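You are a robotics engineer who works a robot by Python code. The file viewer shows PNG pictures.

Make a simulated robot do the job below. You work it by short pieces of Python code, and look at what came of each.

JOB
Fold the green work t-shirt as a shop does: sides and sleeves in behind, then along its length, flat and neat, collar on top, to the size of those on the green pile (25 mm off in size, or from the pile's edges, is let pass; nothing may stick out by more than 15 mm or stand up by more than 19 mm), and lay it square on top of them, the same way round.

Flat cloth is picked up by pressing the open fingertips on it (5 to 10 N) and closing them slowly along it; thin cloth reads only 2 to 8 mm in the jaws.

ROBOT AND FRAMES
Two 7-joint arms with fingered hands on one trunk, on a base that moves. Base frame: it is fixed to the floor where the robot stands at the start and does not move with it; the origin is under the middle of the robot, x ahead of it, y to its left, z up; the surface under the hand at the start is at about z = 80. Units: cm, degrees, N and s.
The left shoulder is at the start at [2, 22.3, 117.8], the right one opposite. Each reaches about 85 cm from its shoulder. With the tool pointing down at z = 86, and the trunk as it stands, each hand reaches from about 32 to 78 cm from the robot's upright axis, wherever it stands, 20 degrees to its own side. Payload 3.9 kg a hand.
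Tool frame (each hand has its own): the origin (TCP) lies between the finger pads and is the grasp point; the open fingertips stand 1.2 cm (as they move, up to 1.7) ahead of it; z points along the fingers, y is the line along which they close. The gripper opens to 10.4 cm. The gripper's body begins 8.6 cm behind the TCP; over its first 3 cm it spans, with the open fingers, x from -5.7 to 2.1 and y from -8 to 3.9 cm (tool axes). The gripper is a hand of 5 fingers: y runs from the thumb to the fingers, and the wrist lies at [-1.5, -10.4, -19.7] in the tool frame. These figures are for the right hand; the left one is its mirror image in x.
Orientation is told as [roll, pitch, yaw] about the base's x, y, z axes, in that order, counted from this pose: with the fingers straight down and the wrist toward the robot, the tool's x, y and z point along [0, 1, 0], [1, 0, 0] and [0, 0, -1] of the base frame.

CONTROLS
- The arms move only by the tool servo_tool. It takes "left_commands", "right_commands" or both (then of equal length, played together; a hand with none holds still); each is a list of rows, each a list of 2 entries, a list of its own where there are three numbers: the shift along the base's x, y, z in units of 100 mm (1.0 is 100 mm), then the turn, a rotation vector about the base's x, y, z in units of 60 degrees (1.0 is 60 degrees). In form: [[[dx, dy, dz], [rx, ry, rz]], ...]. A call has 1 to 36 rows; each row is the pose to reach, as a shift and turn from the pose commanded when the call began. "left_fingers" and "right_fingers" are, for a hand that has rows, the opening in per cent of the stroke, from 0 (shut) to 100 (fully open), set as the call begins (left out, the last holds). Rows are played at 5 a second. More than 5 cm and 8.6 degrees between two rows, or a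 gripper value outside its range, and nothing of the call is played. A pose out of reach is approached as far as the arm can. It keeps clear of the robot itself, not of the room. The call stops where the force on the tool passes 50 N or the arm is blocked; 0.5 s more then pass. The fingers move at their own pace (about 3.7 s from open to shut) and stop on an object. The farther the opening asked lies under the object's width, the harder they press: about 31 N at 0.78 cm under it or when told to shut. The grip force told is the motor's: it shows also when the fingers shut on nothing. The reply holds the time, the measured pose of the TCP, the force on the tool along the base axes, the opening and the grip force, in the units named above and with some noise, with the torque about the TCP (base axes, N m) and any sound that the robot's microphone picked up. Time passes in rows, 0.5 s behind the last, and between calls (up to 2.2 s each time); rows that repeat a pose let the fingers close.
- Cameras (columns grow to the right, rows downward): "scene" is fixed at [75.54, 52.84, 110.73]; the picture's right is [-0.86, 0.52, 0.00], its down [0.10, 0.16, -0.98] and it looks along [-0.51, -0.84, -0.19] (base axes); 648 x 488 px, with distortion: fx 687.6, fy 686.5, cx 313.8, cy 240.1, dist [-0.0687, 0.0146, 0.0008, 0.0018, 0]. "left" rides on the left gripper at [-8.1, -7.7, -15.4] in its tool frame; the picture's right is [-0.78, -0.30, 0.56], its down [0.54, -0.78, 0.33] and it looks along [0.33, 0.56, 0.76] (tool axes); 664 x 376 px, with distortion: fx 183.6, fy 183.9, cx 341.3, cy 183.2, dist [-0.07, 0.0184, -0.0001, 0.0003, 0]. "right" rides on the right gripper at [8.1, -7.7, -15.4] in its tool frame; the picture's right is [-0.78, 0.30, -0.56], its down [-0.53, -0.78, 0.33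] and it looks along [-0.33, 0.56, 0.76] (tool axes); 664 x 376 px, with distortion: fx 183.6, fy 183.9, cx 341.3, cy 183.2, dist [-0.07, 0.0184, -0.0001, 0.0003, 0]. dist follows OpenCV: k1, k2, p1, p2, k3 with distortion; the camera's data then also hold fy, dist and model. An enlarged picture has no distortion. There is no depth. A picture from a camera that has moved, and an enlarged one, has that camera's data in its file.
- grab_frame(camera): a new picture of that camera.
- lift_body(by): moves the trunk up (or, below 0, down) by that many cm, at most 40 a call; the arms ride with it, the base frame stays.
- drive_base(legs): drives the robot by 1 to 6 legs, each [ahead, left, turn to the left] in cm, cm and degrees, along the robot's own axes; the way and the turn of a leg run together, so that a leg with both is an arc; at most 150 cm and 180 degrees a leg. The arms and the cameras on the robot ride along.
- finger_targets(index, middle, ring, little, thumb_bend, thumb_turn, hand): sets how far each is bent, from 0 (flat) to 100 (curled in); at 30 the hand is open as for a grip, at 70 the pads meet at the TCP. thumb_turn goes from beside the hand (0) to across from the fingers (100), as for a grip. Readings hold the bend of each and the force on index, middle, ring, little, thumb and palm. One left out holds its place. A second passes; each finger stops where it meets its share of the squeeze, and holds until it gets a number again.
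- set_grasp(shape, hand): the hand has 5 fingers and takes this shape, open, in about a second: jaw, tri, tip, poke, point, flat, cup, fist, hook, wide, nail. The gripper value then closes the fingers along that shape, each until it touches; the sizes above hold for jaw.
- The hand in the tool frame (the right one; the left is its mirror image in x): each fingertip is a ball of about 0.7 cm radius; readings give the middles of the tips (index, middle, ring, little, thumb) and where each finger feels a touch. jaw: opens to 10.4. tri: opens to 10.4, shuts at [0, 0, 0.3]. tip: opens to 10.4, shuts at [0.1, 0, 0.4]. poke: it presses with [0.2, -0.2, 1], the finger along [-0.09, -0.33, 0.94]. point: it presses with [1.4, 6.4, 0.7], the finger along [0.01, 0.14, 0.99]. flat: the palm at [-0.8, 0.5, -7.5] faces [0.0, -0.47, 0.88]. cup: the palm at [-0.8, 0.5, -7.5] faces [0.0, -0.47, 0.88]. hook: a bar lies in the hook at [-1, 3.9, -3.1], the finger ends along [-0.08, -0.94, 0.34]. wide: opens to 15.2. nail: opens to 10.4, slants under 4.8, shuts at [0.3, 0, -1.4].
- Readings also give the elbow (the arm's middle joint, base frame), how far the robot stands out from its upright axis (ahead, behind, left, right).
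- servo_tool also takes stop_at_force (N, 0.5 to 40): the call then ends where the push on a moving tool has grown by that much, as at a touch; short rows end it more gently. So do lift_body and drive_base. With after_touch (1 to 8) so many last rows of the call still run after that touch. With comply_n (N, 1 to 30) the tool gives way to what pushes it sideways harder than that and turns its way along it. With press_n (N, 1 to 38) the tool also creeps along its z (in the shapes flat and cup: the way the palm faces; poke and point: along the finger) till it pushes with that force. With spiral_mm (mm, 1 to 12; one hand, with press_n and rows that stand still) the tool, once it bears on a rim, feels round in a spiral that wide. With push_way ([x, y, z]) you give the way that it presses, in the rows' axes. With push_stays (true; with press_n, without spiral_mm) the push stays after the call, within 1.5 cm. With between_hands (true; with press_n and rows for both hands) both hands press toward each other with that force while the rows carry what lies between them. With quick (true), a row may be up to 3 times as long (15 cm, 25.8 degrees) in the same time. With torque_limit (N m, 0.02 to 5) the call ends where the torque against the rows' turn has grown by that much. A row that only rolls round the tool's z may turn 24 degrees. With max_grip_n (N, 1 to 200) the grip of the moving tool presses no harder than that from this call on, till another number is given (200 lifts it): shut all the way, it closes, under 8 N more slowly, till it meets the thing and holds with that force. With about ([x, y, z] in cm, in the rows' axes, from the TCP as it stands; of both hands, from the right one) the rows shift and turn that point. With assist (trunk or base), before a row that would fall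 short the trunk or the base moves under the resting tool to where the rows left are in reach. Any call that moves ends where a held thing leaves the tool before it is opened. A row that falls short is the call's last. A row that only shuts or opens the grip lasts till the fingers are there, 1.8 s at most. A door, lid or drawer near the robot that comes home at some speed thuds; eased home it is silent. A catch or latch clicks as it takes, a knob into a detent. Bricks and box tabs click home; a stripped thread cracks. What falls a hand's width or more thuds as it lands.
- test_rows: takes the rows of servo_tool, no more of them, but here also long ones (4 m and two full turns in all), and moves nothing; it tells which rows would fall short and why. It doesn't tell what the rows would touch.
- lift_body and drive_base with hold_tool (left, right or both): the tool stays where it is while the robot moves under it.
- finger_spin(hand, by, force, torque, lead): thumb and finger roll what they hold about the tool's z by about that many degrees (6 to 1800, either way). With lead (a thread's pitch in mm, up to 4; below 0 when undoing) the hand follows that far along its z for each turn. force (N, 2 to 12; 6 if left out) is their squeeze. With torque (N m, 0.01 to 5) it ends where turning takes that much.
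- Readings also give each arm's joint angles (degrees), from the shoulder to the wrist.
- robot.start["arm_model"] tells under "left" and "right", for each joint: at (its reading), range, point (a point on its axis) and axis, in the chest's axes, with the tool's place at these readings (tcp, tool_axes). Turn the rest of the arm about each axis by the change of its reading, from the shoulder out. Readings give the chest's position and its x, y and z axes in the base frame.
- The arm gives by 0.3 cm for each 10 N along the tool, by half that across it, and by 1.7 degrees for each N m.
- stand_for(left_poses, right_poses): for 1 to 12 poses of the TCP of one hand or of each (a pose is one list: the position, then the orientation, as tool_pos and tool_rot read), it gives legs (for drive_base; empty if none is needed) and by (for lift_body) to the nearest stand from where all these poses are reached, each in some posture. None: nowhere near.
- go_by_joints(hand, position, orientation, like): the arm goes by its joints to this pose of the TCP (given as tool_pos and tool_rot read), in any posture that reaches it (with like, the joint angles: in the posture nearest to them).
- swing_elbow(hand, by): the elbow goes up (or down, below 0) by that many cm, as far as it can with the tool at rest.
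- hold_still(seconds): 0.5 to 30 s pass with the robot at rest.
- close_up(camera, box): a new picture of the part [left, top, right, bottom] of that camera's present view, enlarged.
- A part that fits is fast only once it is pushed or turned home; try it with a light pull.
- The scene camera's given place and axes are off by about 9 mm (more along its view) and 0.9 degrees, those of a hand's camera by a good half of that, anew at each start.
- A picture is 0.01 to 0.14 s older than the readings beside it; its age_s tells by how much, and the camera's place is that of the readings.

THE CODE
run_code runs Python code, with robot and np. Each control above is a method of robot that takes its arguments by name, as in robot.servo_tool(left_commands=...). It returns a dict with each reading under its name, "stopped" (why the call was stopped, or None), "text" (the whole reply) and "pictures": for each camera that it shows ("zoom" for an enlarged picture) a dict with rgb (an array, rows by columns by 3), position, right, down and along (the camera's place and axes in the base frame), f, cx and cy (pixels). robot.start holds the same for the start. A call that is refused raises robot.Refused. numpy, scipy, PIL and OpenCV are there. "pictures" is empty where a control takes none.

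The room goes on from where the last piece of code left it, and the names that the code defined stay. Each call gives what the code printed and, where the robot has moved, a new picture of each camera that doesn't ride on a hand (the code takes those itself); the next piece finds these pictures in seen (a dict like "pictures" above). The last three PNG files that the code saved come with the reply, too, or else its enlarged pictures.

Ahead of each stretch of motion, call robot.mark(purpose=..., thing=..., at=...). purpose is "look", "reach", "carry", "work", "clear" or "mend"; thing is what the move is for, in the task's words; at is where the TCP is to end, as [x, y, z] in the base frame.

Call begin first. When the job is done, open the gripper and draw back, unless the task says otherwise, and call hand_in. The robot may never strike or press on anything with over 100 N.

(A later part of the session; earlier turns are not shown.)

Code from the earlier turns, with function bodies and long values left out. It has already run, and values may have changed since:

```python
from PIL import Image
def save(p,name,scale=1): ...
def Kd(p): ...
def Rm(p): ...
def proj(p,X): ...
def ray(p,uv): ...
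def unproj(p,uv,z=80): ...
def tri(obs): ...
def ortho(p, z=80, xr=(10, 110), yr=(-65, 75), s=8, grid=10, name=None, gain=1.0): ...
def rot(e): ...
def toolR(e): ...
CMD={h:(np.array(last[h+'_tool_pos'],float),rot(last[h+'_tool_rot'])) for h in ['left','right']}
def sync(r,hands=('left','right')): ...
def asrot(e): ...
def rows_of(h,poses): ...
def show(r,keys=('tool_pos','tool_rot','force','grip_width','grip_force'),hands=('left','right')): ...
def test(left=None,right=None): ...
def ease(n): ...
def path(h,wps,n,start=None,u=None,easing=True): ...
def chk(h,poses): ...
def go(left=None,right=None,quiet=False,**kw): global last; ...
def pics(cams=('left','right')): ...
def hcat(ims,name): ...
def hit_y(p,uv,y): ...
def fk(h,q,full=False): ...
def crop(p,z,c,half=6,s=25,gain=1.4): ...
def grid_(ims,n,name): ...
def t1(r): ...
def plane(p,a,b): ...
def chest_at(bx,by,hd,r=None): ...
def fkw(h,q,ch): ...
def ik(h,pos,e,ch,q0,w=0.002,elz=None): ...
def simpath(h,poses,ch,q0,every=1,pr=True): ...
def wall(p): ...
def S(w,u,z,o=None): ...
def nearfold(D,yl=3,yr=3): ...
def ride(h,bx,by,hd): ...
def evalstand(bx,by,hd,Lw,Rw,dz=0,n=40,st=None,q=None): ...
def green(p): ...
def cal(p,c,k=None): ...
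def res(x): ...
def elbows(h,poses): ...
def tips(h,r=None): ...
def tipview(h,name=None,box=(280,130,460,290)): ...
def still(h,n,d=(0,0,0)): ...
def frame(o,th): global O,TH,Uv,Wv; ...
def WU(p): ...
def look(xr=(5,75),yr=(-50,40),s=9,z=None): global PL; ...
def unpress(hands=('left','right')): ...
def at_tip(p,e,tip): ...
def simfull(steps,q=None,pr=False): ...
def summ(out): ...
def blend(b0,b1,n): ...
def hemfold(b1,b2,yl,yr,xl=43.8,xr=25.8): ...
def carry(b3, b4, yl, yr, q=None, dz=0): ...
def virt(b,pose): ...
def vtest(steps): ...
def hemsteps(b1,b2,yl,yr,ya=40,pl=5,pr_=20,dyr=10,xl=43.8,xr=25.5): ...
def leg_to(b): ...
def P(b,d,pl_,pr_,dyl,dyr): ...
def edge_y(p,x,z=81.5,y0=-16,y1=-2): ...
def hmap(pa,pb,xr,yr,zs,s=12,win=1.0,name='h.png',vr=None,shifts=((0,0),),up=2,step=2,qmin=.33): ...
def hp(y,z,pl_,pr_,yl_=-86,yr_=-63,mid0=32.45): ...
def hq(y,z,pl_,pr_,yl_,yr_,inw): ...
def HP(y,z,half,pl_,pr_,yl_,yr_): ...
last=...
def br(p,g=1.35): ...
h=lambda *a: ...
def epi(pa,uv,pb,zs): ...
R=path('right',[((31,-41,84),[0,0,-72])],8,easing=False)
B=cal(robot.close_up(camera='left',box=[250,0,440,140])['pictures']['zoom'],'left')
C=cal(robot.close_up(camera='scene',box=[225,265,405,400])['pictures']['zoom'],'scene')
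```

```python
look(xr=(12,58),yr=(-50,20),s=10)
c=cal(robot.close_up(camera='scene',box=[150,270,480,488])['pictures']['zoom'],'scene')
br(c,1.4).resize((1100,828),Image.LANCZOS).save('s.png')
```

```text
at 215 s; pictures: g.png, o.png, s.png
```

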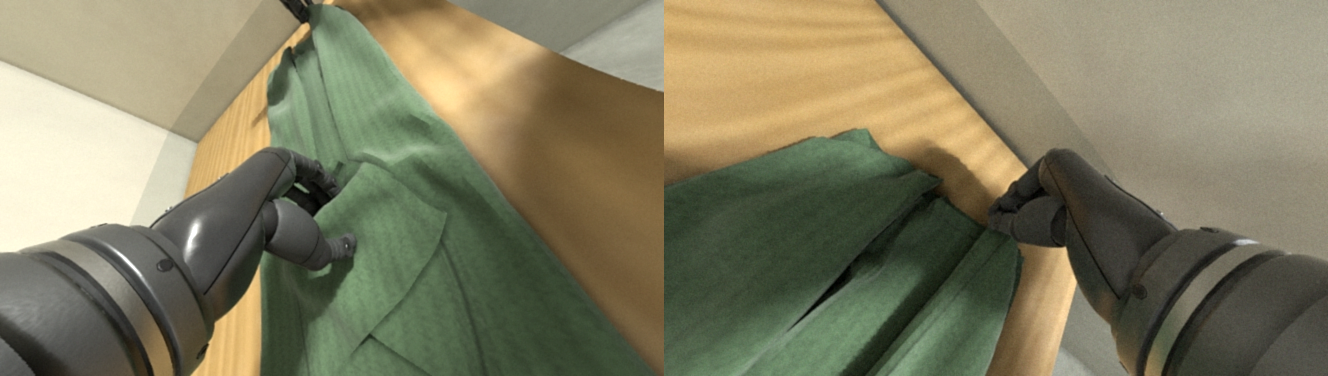

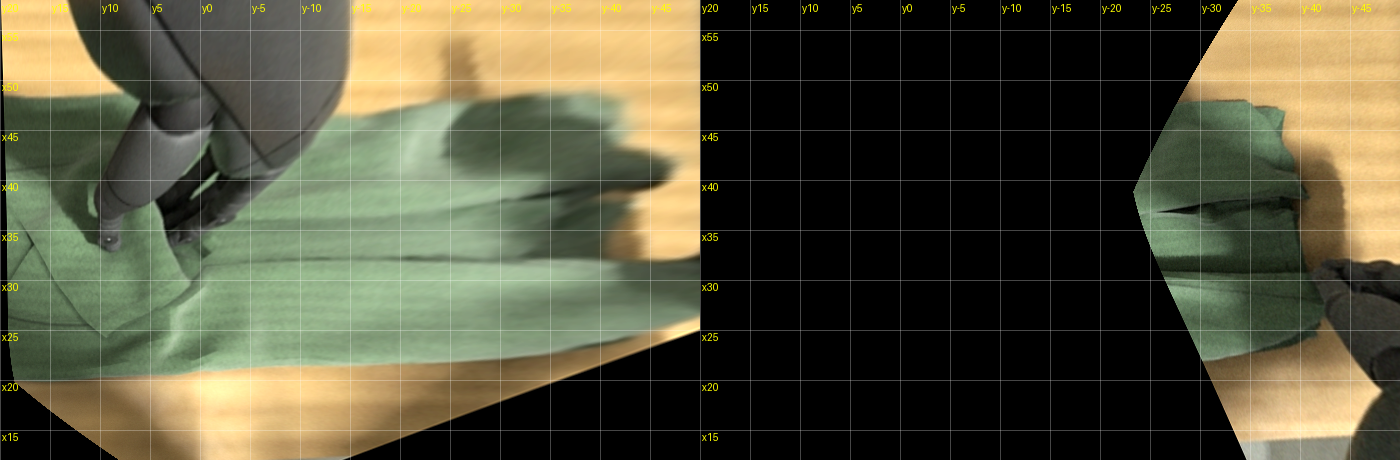

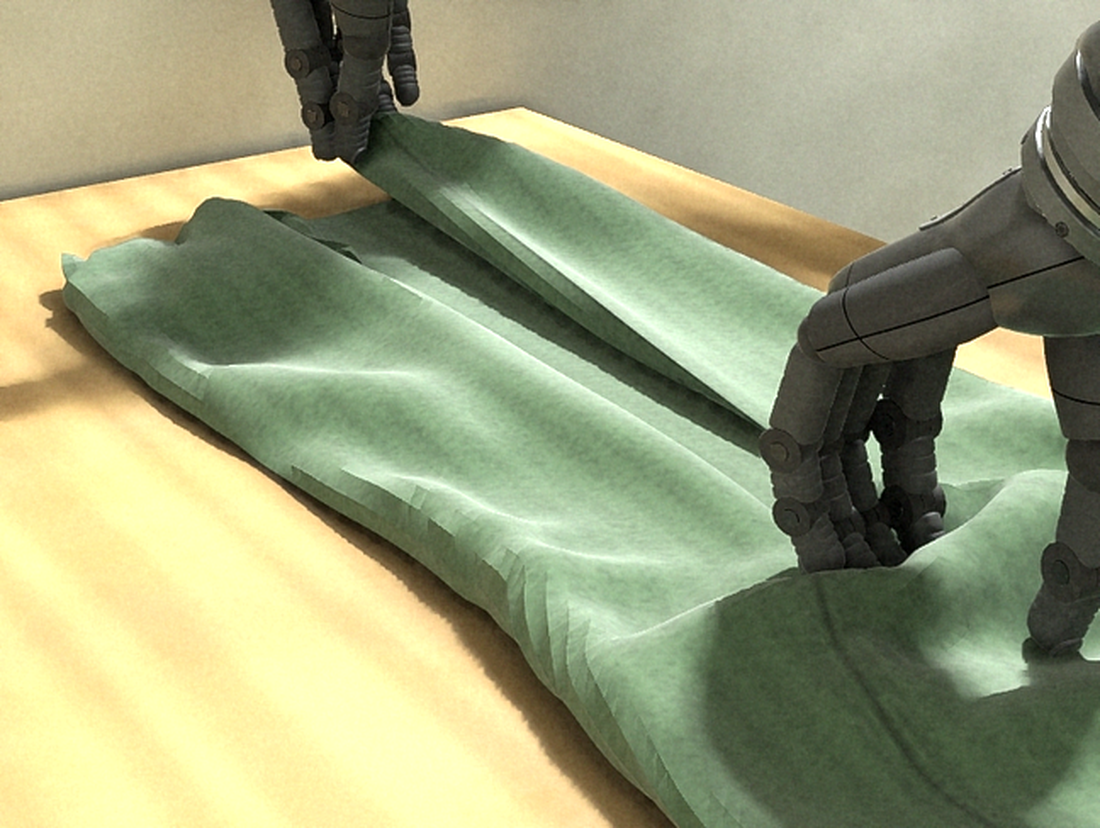

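```python
robot.mark(purpose='mend',thing='near side flap of the t-shirt',at=[29.6,-41.3,81.8])
R=path('right',[((30.8,-41.3,82.6),[0,0,-72]),((29.6,-41.3,81.8),[0,0,-72])],6)
r=go(right=R,stop_at_force=5)
tipview('right',box=(240,130,460,310)).resize((1100,625),Image.LANCZOS).save('a.png')
C=cal(robot.close_up(camera='scene',box=[225,265,405,400])['pictures']['zoom'],'scene')
br(C,1.7).save('c.png')
for yw in (-30,-15,0):
    R=path('right',[((31,-42,86),[0,0,-65]),((34,-36,87),[0,0,yw]),((34,-35,81.5),[0,0,yw]),((34,-38.5,81.5),[0,0,yw])],24)
    o=elbows('right',R)
```

```text
t 216.7 stopped None
  left {'tool_pos': [33.22, 6.31, 81.63], 'tool_rot': [0.1, -0.2, -82.2], 'force': [0.3, -1.9, 6.5], 'grip_width': 3.9, 'grip_force': 0.6}
  right {'tool_pos': [29.58, -41.52, 81.77], 'tool_rot': [-0.2, 0.0, -71.9], 'force': [0.4, 0.9, 0.5], 'grip_width': 0.0, 'grip_force': 1.8}
right err 0.00 min wall 12.4 min elbow z 117.9 end elbow [  1.2 -44.7 118.2] q [  90.   26. -124.   90.   42.  -45.   89.]
right err 0.00 min wall 12.0 min elbow z 118.3 end elbow [  0.3 -45.3 118.9] q [  92.   28. -126.   89.   46.  -32.   73.]
right err 0.00 min wall 11.6 min elbow z 118.4 end elbow [  0.9 -44.9 120.8] q [  96.   26. -134.   85.   62.  -17.   50.]
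at 217 s; pictures: scene, a.png, c.png
```

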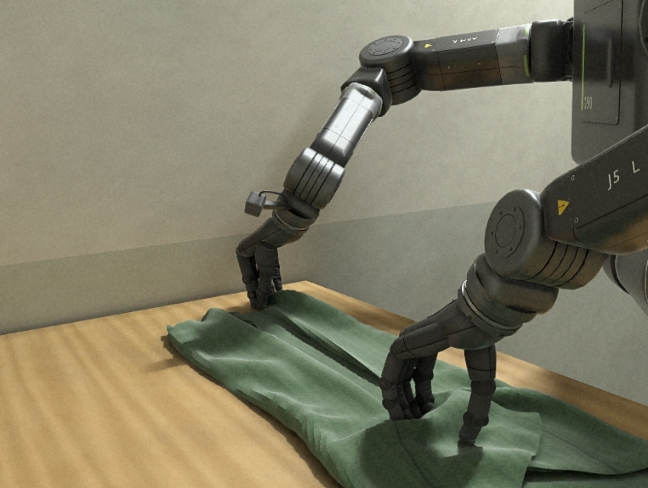

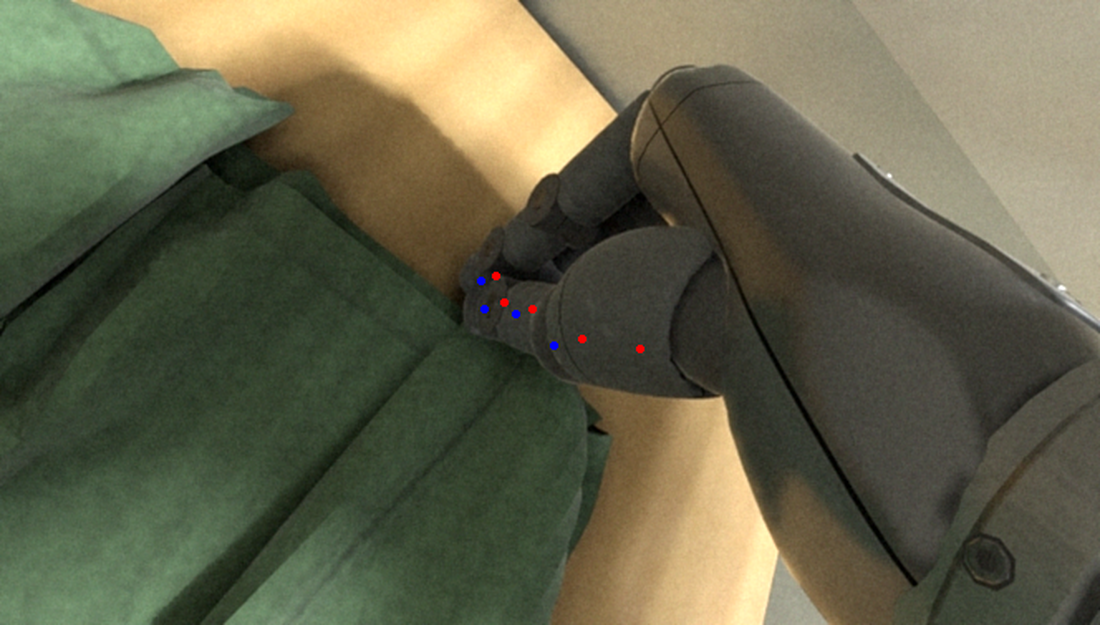

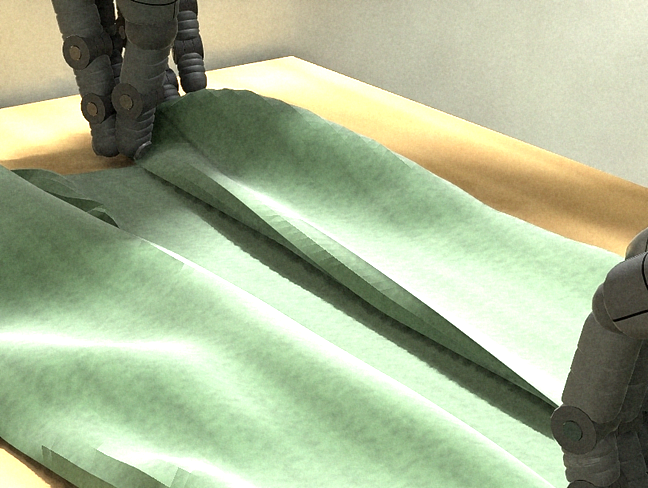

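```python
robot.mark(purpose='mend',thing='hem half of the t-shirt',at=[34,-36,88])
R=path('right',[((29.9,-42.2,81.95),[0,0,-72])],3,easing=False)
r=go(right=R,right_fingers=20,max_grip_n=200,quiet=True)
R=path('right',[((30.2,-42.4,85),[0,0,-68]),((34,-36,88),[0,0,-15])],12)
elbows('right',R)
r=go(right=R,right_fingers=85)
look(xr=(12,58),yr=(-50,20),s=10)
c=cal(robot.close_up(camera='scene',box=[150,270,480,488])['pictures']['zoom'],'scene')
br(c,1.4).resize((1100,828),Image.LANCZOS).save('s.png')
```

```text
right err 0.00 min wall 11.4 min elbow z 118.9 end elbow [ -0.4 -45.4 123. ] q [ 100.   29. -124.   97.   53.  -38.   72.]
t 221.4 stopped None
  left {'tool_pos': [33.22, 6.3, 81.63], 'tool_rot': [0.1, -0.2, -82.1], 'force': [0.4, -1.8, 6.5], 'grip_width': 3.9, 'grip_force': 0.8}
  right {'tool_pos': [34.06, -36.18, 88.02], 'tool_rot': [0.0, 0.0, -15.1], 'force': [0.1, 0.0, 0.1], 'grip_width': 8.73, 'grip_force': 0.0}
at 221 s; pictures: scene, g.png, o.png, s.png
```

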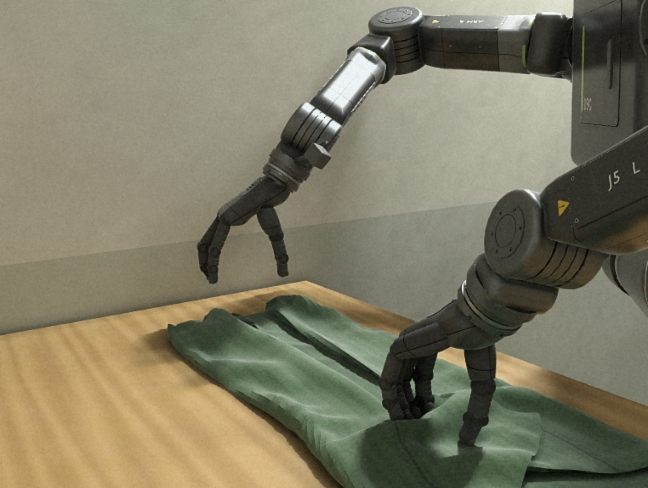

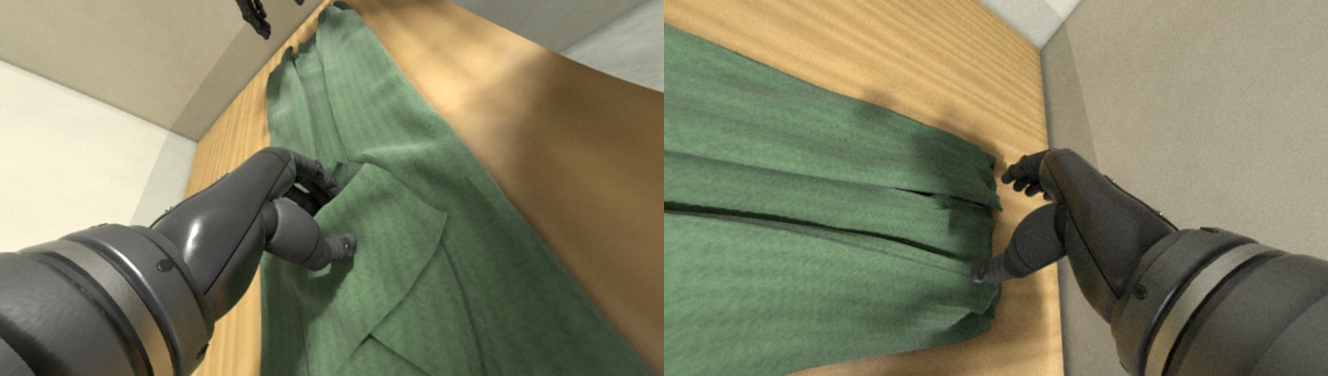

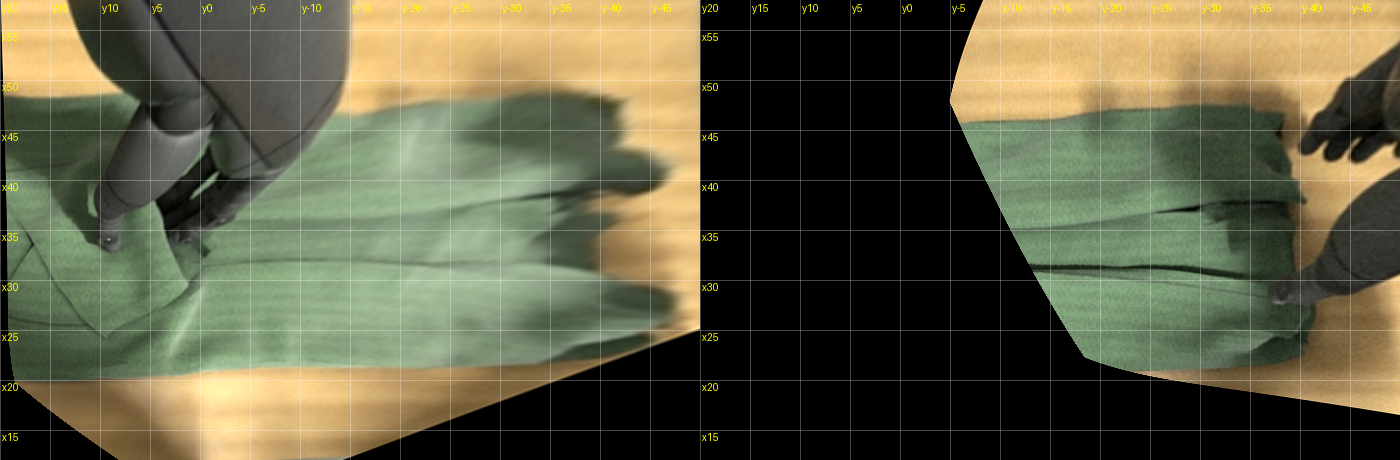

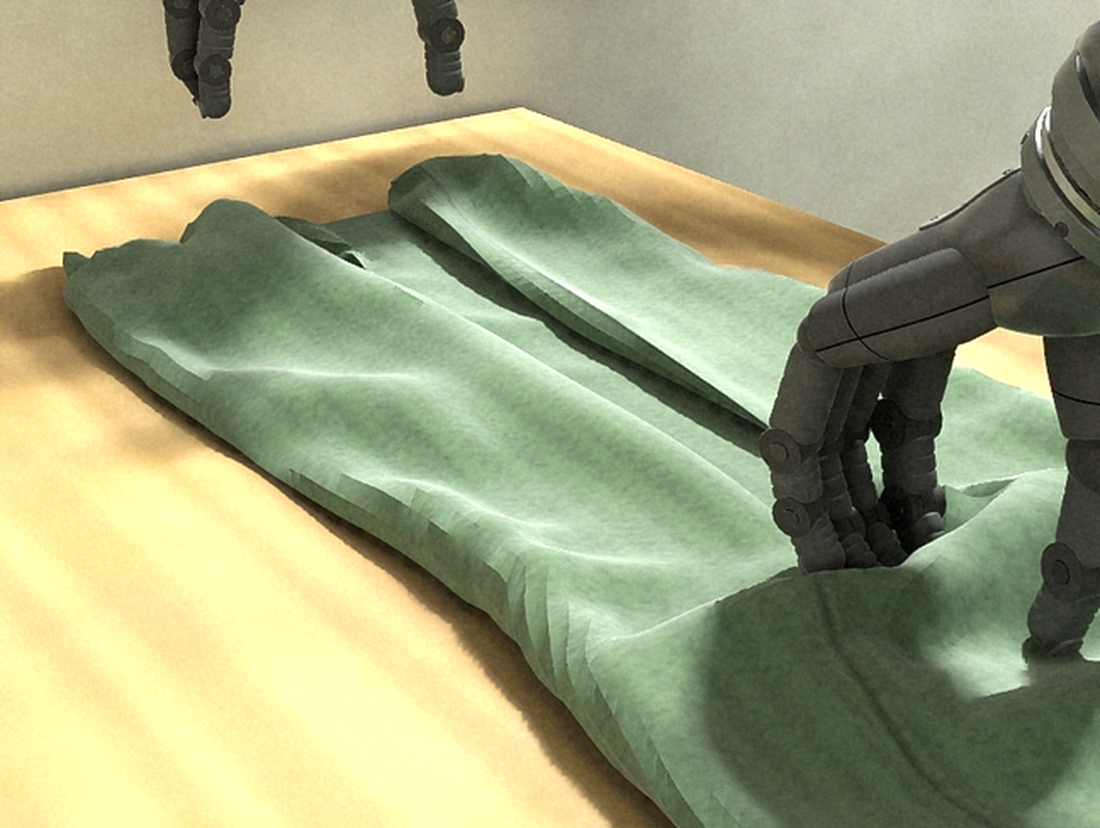

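```python
A=cal(robot.close_up(camera='right',box=[200,120,400,350])['pictures']['zoom'],'right')
br(A,1.9).resize((1328,754),Image.LANCZOS).save('a.png')
C=cal(robot.close_up(camera='scene',box=[155,270,355,400])['pictures']['zoom'],'scene')
br(C,1.7).resize((1296,976),Image.LANCZOS).save('c.png')
A2=cal(robot.close_up(camera='right',box=[60,60,400,370])['pictures']['zoom'],'right')
B=cal(robot.close_up(camera='left',box=[240,0,460,150])['pictures']['zoom'],'left')
Z,Q=hmap(A2,B,(19,50),(-43,-12),np.arange(80,84.6,.15),s=10,win=1.6,up=2)
```

```text
at 221 s; pictures: a.png, c.png, h.png
```

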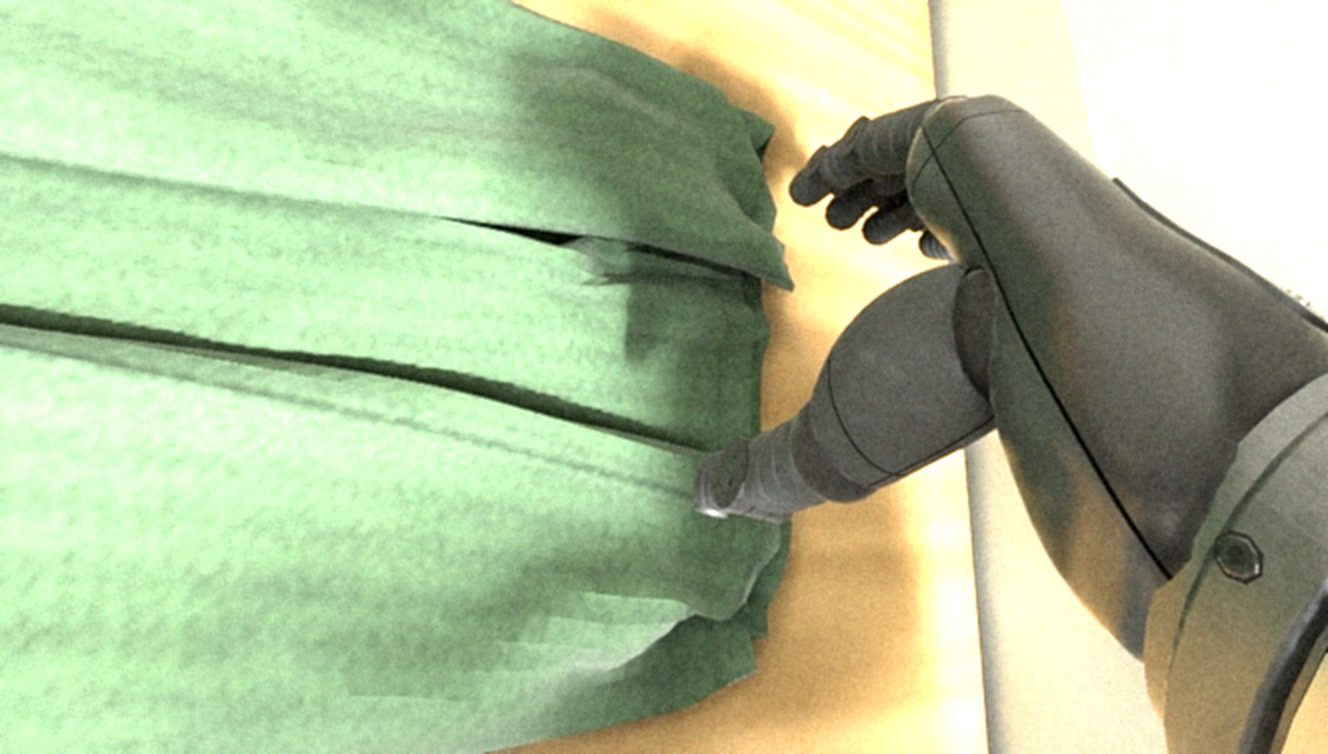

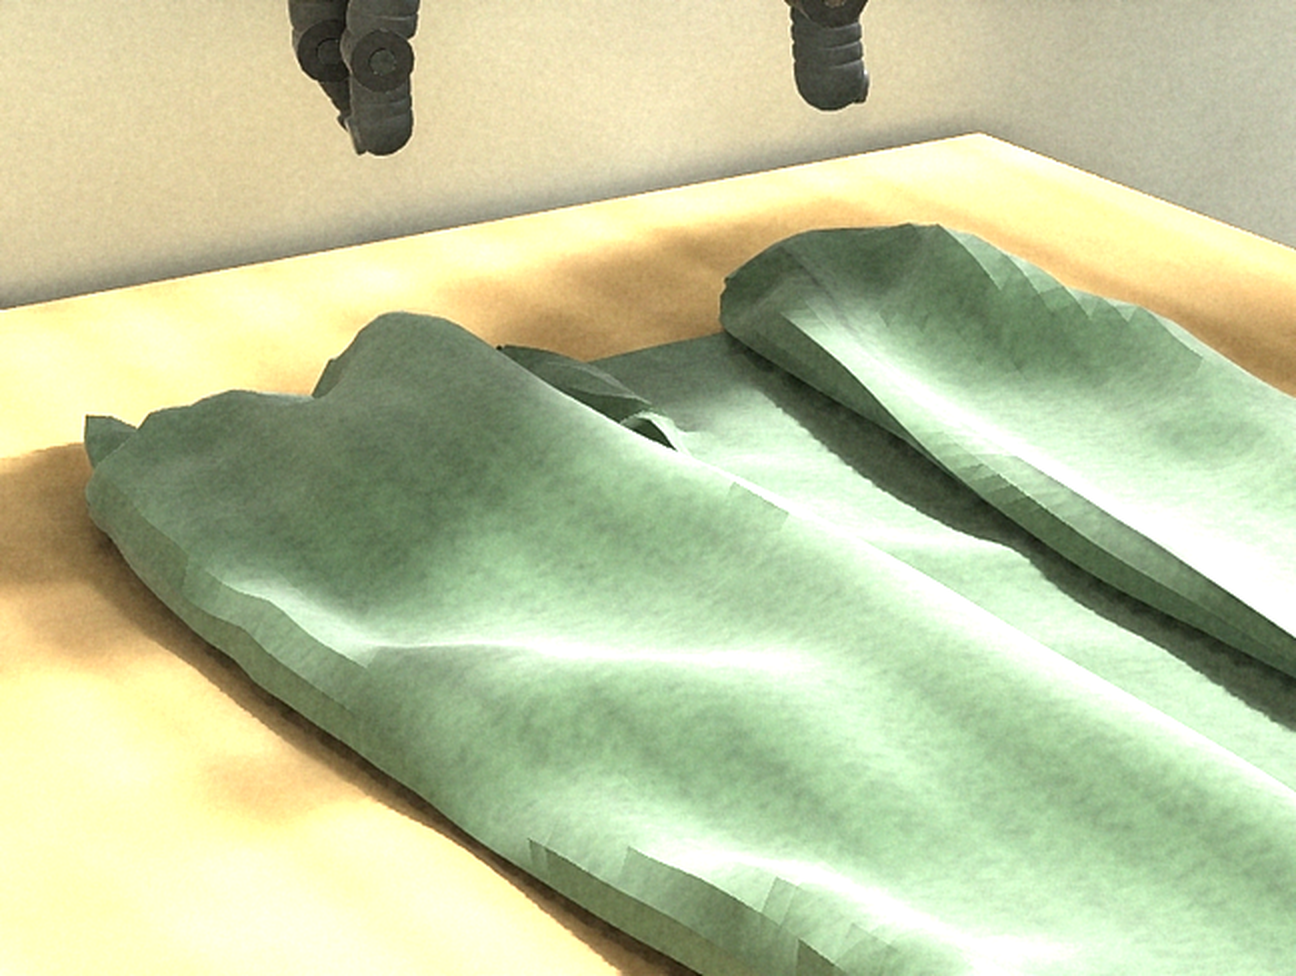

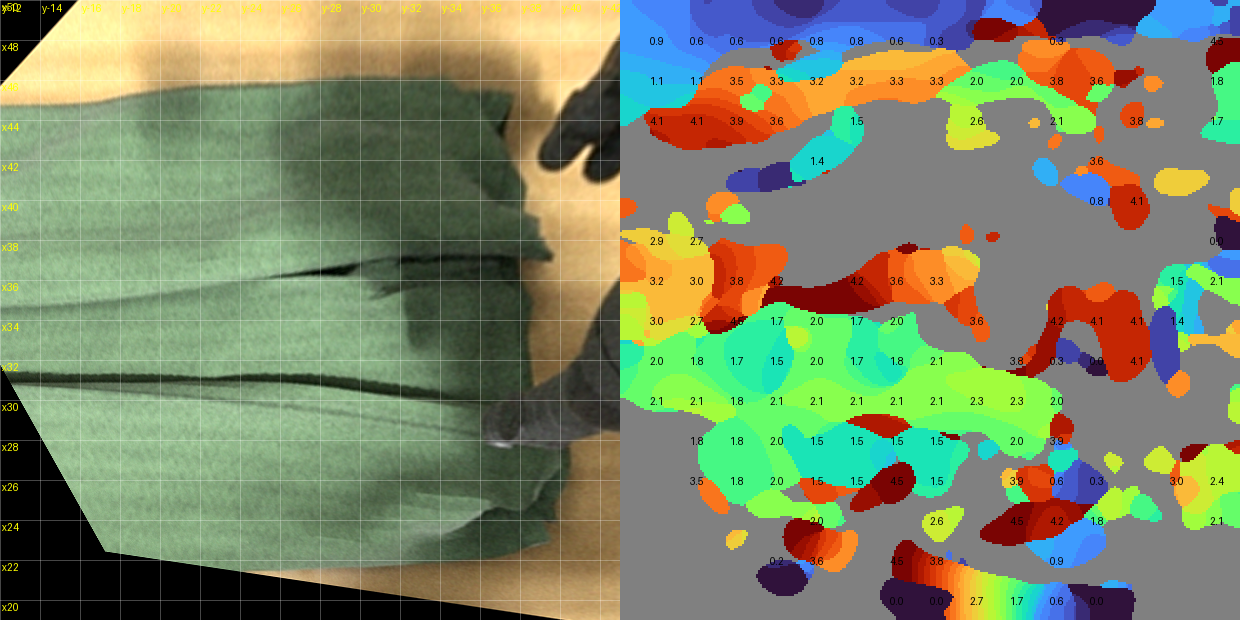

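```python
robot.mark(purpose='mend',thing='hem half of the t-shirt',at=[33,-36.3,81.5])
R=path('right',[((33.2,-36.3,85),[0,0,-2]),((33,-36.3,82.2),[0,0,0])],9)
elbows('right',R)
r=go(right=R,right_fingers=100,quiet=True)
r=go(right=still('right',5),press_n=5)
print(tips('right').round(1))
A=cal(robot.close_up(camera='right',box=[170,90,400,376])['pictures']['zoom'],'right')
br(A,1.7).resize((1328,754),Image.LANCZOS).save('a.png')
C=cal(robot.close_up(camera='scene',box=[155,270,355,400])['pictures']['zoom'],'scene')
br(C,1.7).save('c.png')
```

```text
right err 0.00 min wall 11.5 min elbow z 120.1 end elbow [ -0.4 -45.7 120.1] q [  95.   29. -129.   91.   54.  -23.   55.]
t 224.9 stopped None
  left {'tool_pos': [33.21, 6.31, 81.63], 'tool_rot': [0.1, -0.2, -82.1], 'force': [0.7, -2.2, 6.2], 'grip_width': 3.9, 'grip_force': 0.6}
  right {'tool_pos': [33.09, -36.51, 81.61], 'tool_rot': [0.0, 0.1, 0.2], 'force': [-0.9, -0.1, 3.2], 'grip_width': 10.11, 'grip_force': 0.0}
[[ 38.9 -35.9  81.3]
 [ 38.9 -37.6  81.2]
 [ 39.1 -39.3  81.5]
 [ 38.5 -40.7  83.3]
 [ 27.3 -36.6  81.5]]
at 225 s; pictures: scene, a.png, c.png
```

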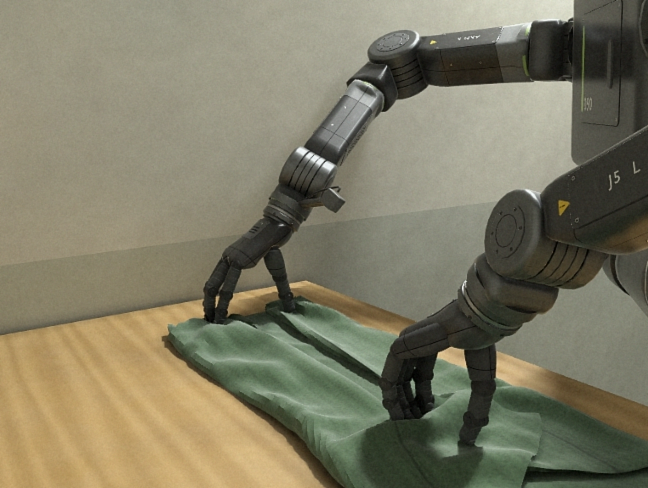

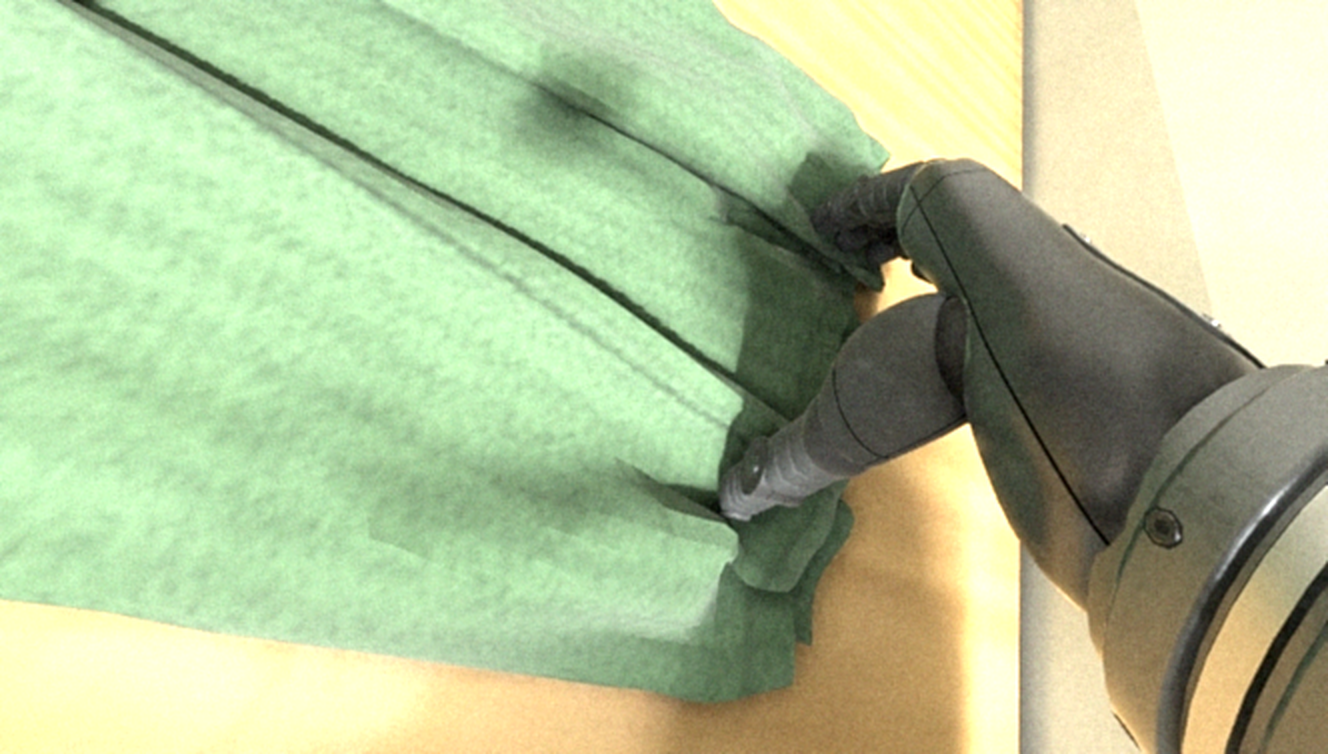

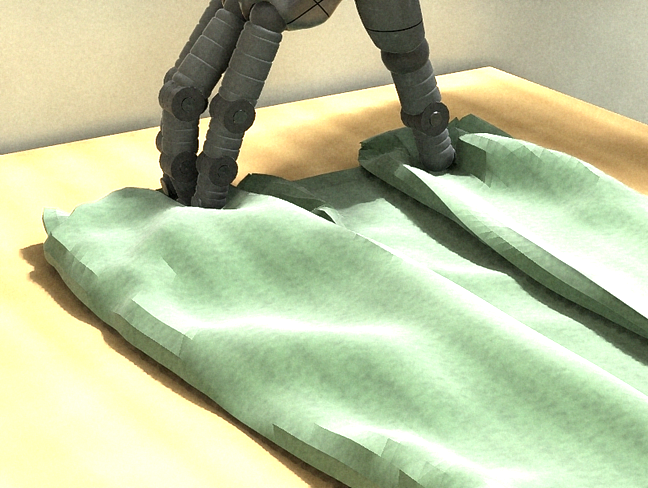

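```python
unpress(('right',))
robot.mark(purpose='mend',thing='ridge across the t-shirt',at=[33.2,17,87])
L=path('left',[((33.2,7.2,82.2),[0,0,-82]),((33.2,9,86),[0,0,-80]),((33.2,17,87.5),[0,0,-75])],12,u=[0,.3,.6,1])
print(test(left=L)['text'][:100])
r=go(left=L)
look(xr=(12,58),yr=(-45,35),s=9)
c=cal(robot.close_up(camera='scene',box=[250,300,648,488])['pictures']['zoom'],'scene')
br(c,1.4).resize((1100,828),Image.LANCZOS).save('s.png')
```

```text
every row is in reach
left fingertips at the last pose, as now bent (base frame): [[33.4, 14.4, 87.1
t 228.9 stopped None
  left {'tool_pos': [33.23, 17.11, 87.53], 'tool_rot': [-0.4, 0.4, -74.9], 'force': [-0.1, 0.2, -0.3], 'grip_width': 6.18, 'grip_force': 0.1}
  right {'tool_pos': [33.05, -36.44, 81.61], 'tool_rot': [-0.1, -0.2, 0.2], 'force': [-0.2, 0.2, 2.8], 'grip_width': 10.02, 'grip_force': 0.0}
at 229 s; pictures: scene, g.png, o.png, s.png
```

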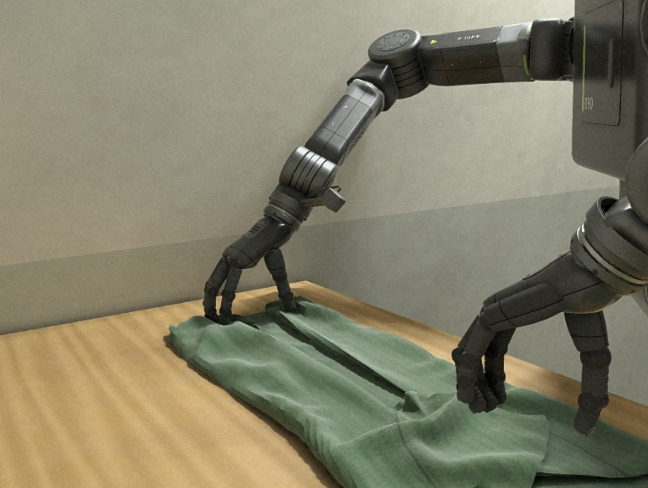

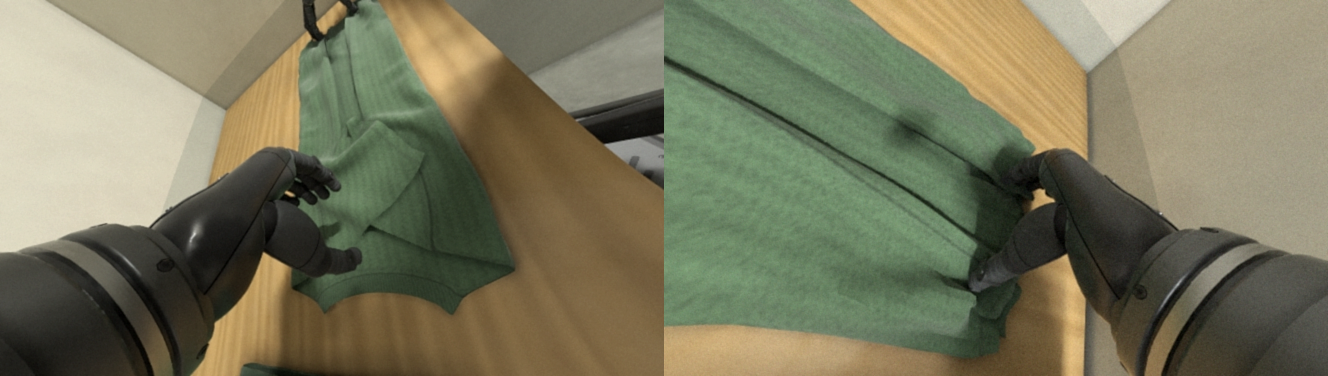

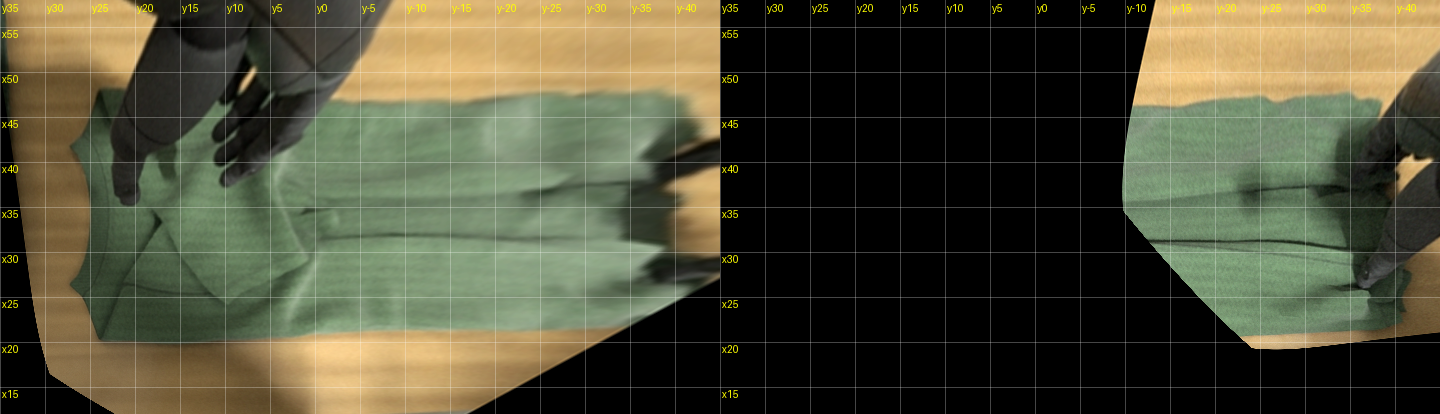

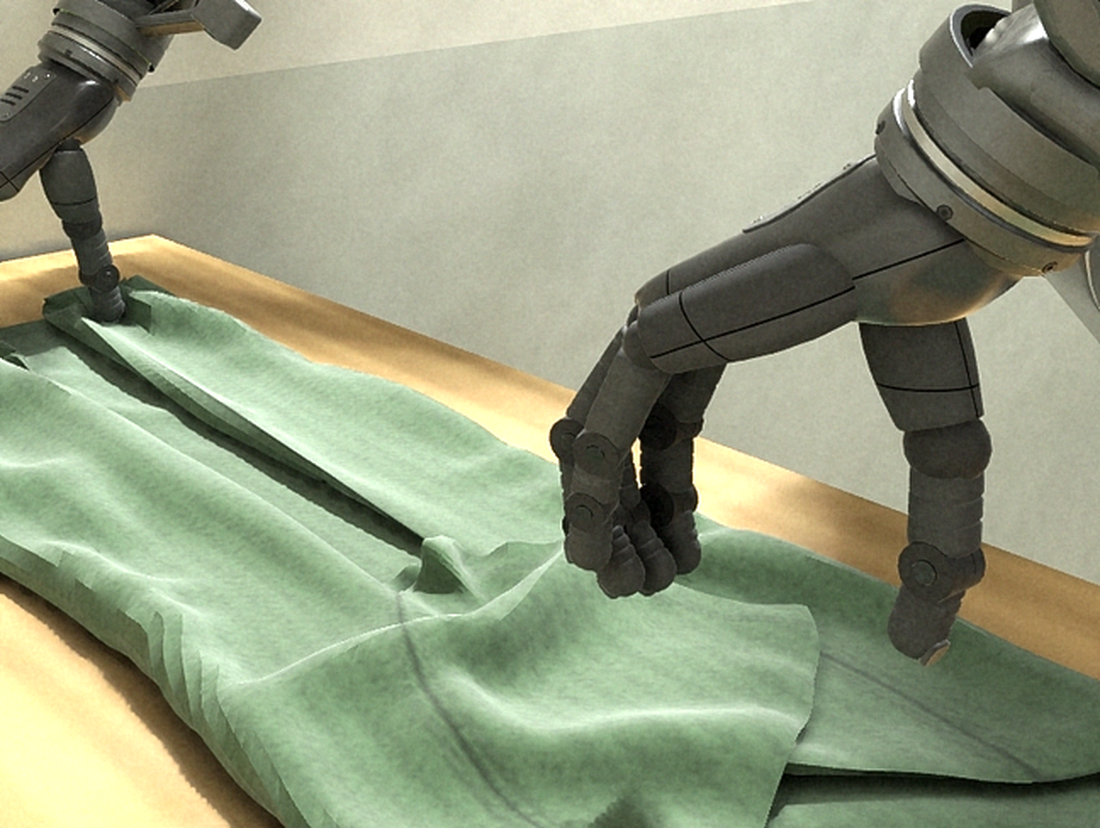

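```python
robot.mark(purpose='mend',thing='ridge across the t-shirt',at=[33.2,17.5,81.7])
L=path('left',[((33.2,14.5,86.5),[0,0,-25]),((33.2,14,82.4),[0,0,-10])],14)
L2=path('left',[((33.2,17.5,81.7),[0,0,-10])],6,start=L[-1])
print(test(left=L+L2)['text'][:200])
o=elbows('left',L+L2)
```

```text
left hand would fall short: row 5, 6, 7, 8, 9, 10, 11, 12, 13, 14, 15, 16, 17, 18, 19, 20 (row 5: joint 4 at its end (1 is at the shoulder); short by 0.5 cm and 7.0 degrees; the last pose is in reach 
left err 4.20 min wall 94.0 min elbow z 109.0 end elbow [ 32.3  44.5 117.7] q [  83.   88. -147.  144.   -9.  -71.  119.]
at 229 s; pictures: scene
```

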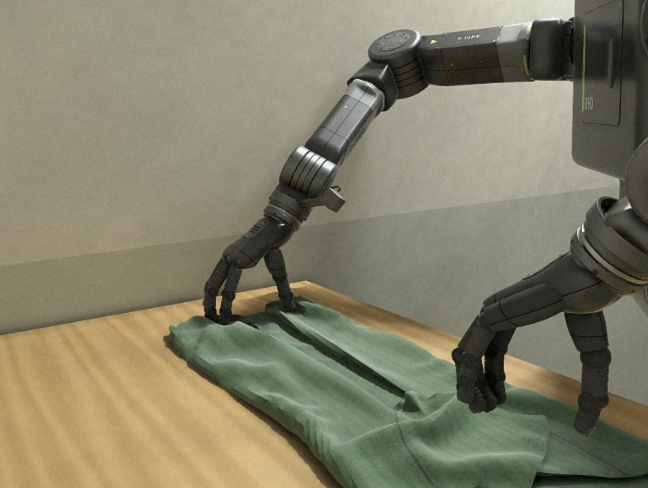

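```python
robot.mark(purpose='mend',thing='ridge across the t-shirt',at=[33.2,14,81.8])
L=path('left',[((33.2,14.2,85.5),[0,0,-79]),((33.2,14,82.4),[0,0,-80])],9)
print(test(left=L)['text'][:100])
r=go(left=L,left_fingers=0,quiet=True)
r=go(left=still('left',5),right=still('right',5),press_n=5.5)
unpress()
robot.mark(purpose='mend',thing='hem half of the t-shirt',at=[33,-39.5,81.6])
R=path('right',[(CMD['right'][0]+[0,-3.0,0],CMD['right'][1])],8,easing=False)
elbows('right',R)
r=go(right=R)
look(xr=(12,58),yr=(-48,32),s=9)
c=cal(robot.close_up(camera='scene',box=[150,270,648,488])['pictures']['zoom'],'scene')
br(c,1.4).resize((1100,828),Image.LANCZOS).save('s.png')
```

```text
every row is in reach
left fingertips at the last pose, as now bent (base frame): [[33.3, 10.3, 82.0
t 233.3 stopped None
  left {'tool_pos': [33.19, 14.04, 81.65], 'tool_rot': [-0.1, 0.0, -79.9], 'force': [0.4, 0.9, 4.5], 'grip_width': 0.0, 'grip_force': 31.1}
  right {'tool_pos': [33.05, -36.42, 81.55], 'tool_rot': [-0.1, -0.4, 0.2], 'force': [-0.9, -0.3, 4.8], 'grip_width': 10.08, 'grip_force': 0.0}
right err 0.00 min wall 11.5 min elbow z 118.5 end elbow [ -1.  -45.8 119.5] q [  93.   30. -130.   86.   63.  -18.   45.]
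t 235.8 stopped None
  left {'tool_pos': [33.2, 14.03, 81.64], 'tool_rot': [-0.1, 0.5, -79.9], 'force': [0.1, 0.4, 4.6], 'grip_width': 0.0, 'grip_force': 30.6}
  right {'tool_pos': [33.09, -39.21, 81.57], 'tool_rot': [0.1, -0.5, 0.5], 'force': [0.3, 2.2, 4.9], 'grip_width': 10.17, 'grip_force': 0.0}
at 238 s; pictures: scene, g.png, o.png, s.png
```

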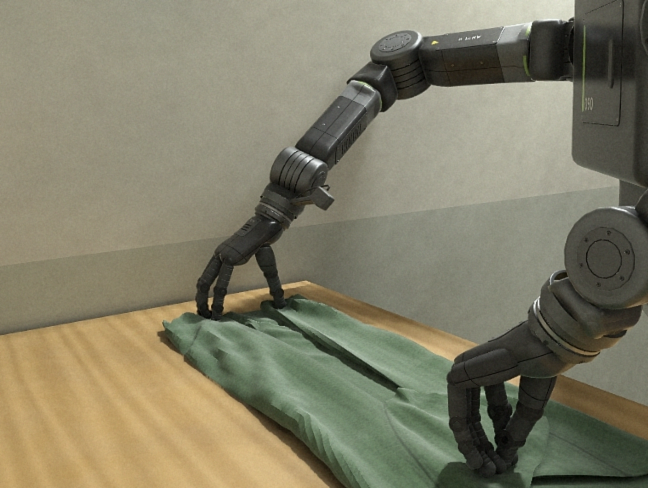

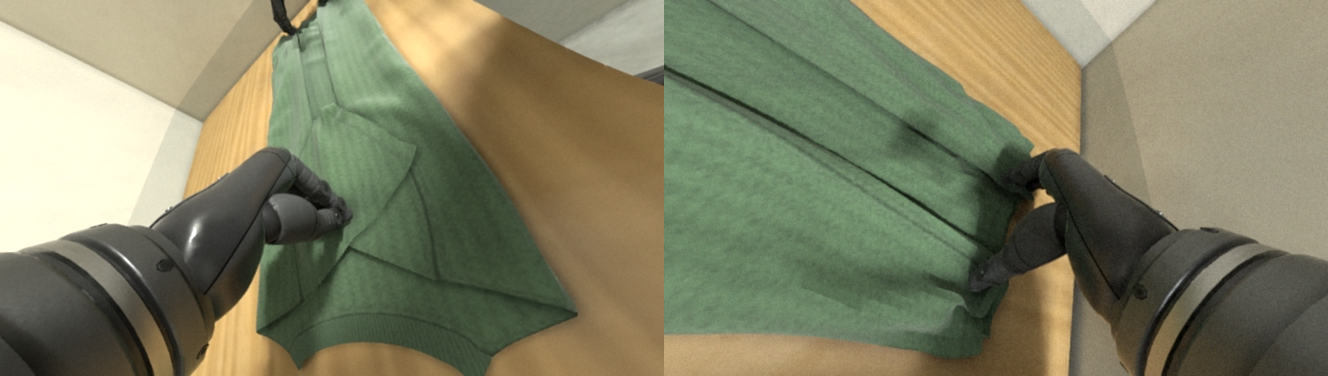

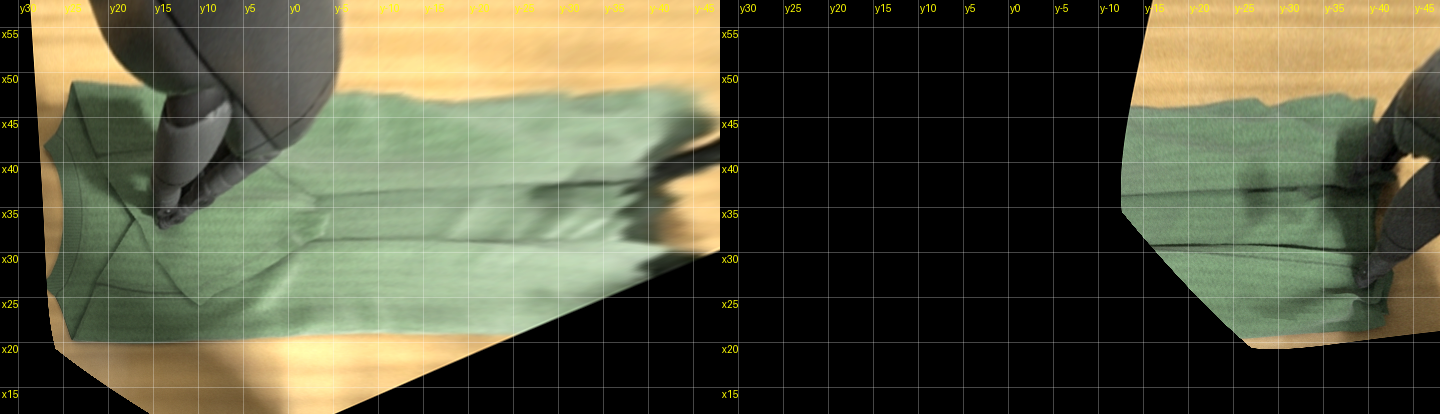

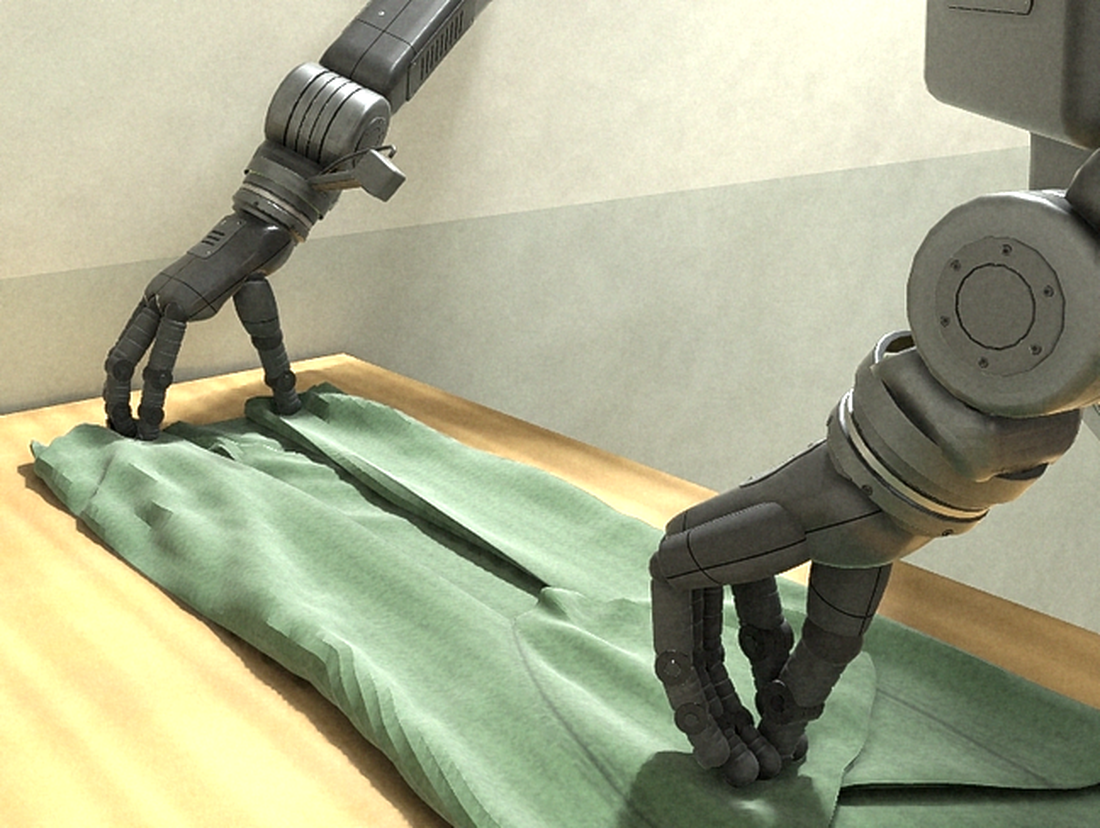

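```python
A=cal(robot.close_up(camera='right',box=[130,40,400,376])['pictures']['zoom'],'right')
br(A,1.6).resize((1328,754),Image.LANCZOS).save('a.png')
C=cal(robot.close_up(camera='scene',box=[150,280,380,430])['pictures']['zoom'],'scene')
br(C,1.5).resize((1296,976),Image.LANCZOS).save('c.png')
B=cal(robot.close_up(camera='left',box=[240,0,460,170])['pictures']['zoom'],'left')
br(B,1.3).resize((1328,754),Image.LANCZOS).save('b.png')
print(tips('right').round(1))
```

```text
[[ 38.1 -38.6  81.1]
 [ 39.  -40.3  81.2]
 [ 39.1 -41.9  81.6]
 [ 38.7 -43.5  83.4]
 [ 27.3 -39.3  81.4]]
at 242 s; pictures: a.png, c.png, b.png
```

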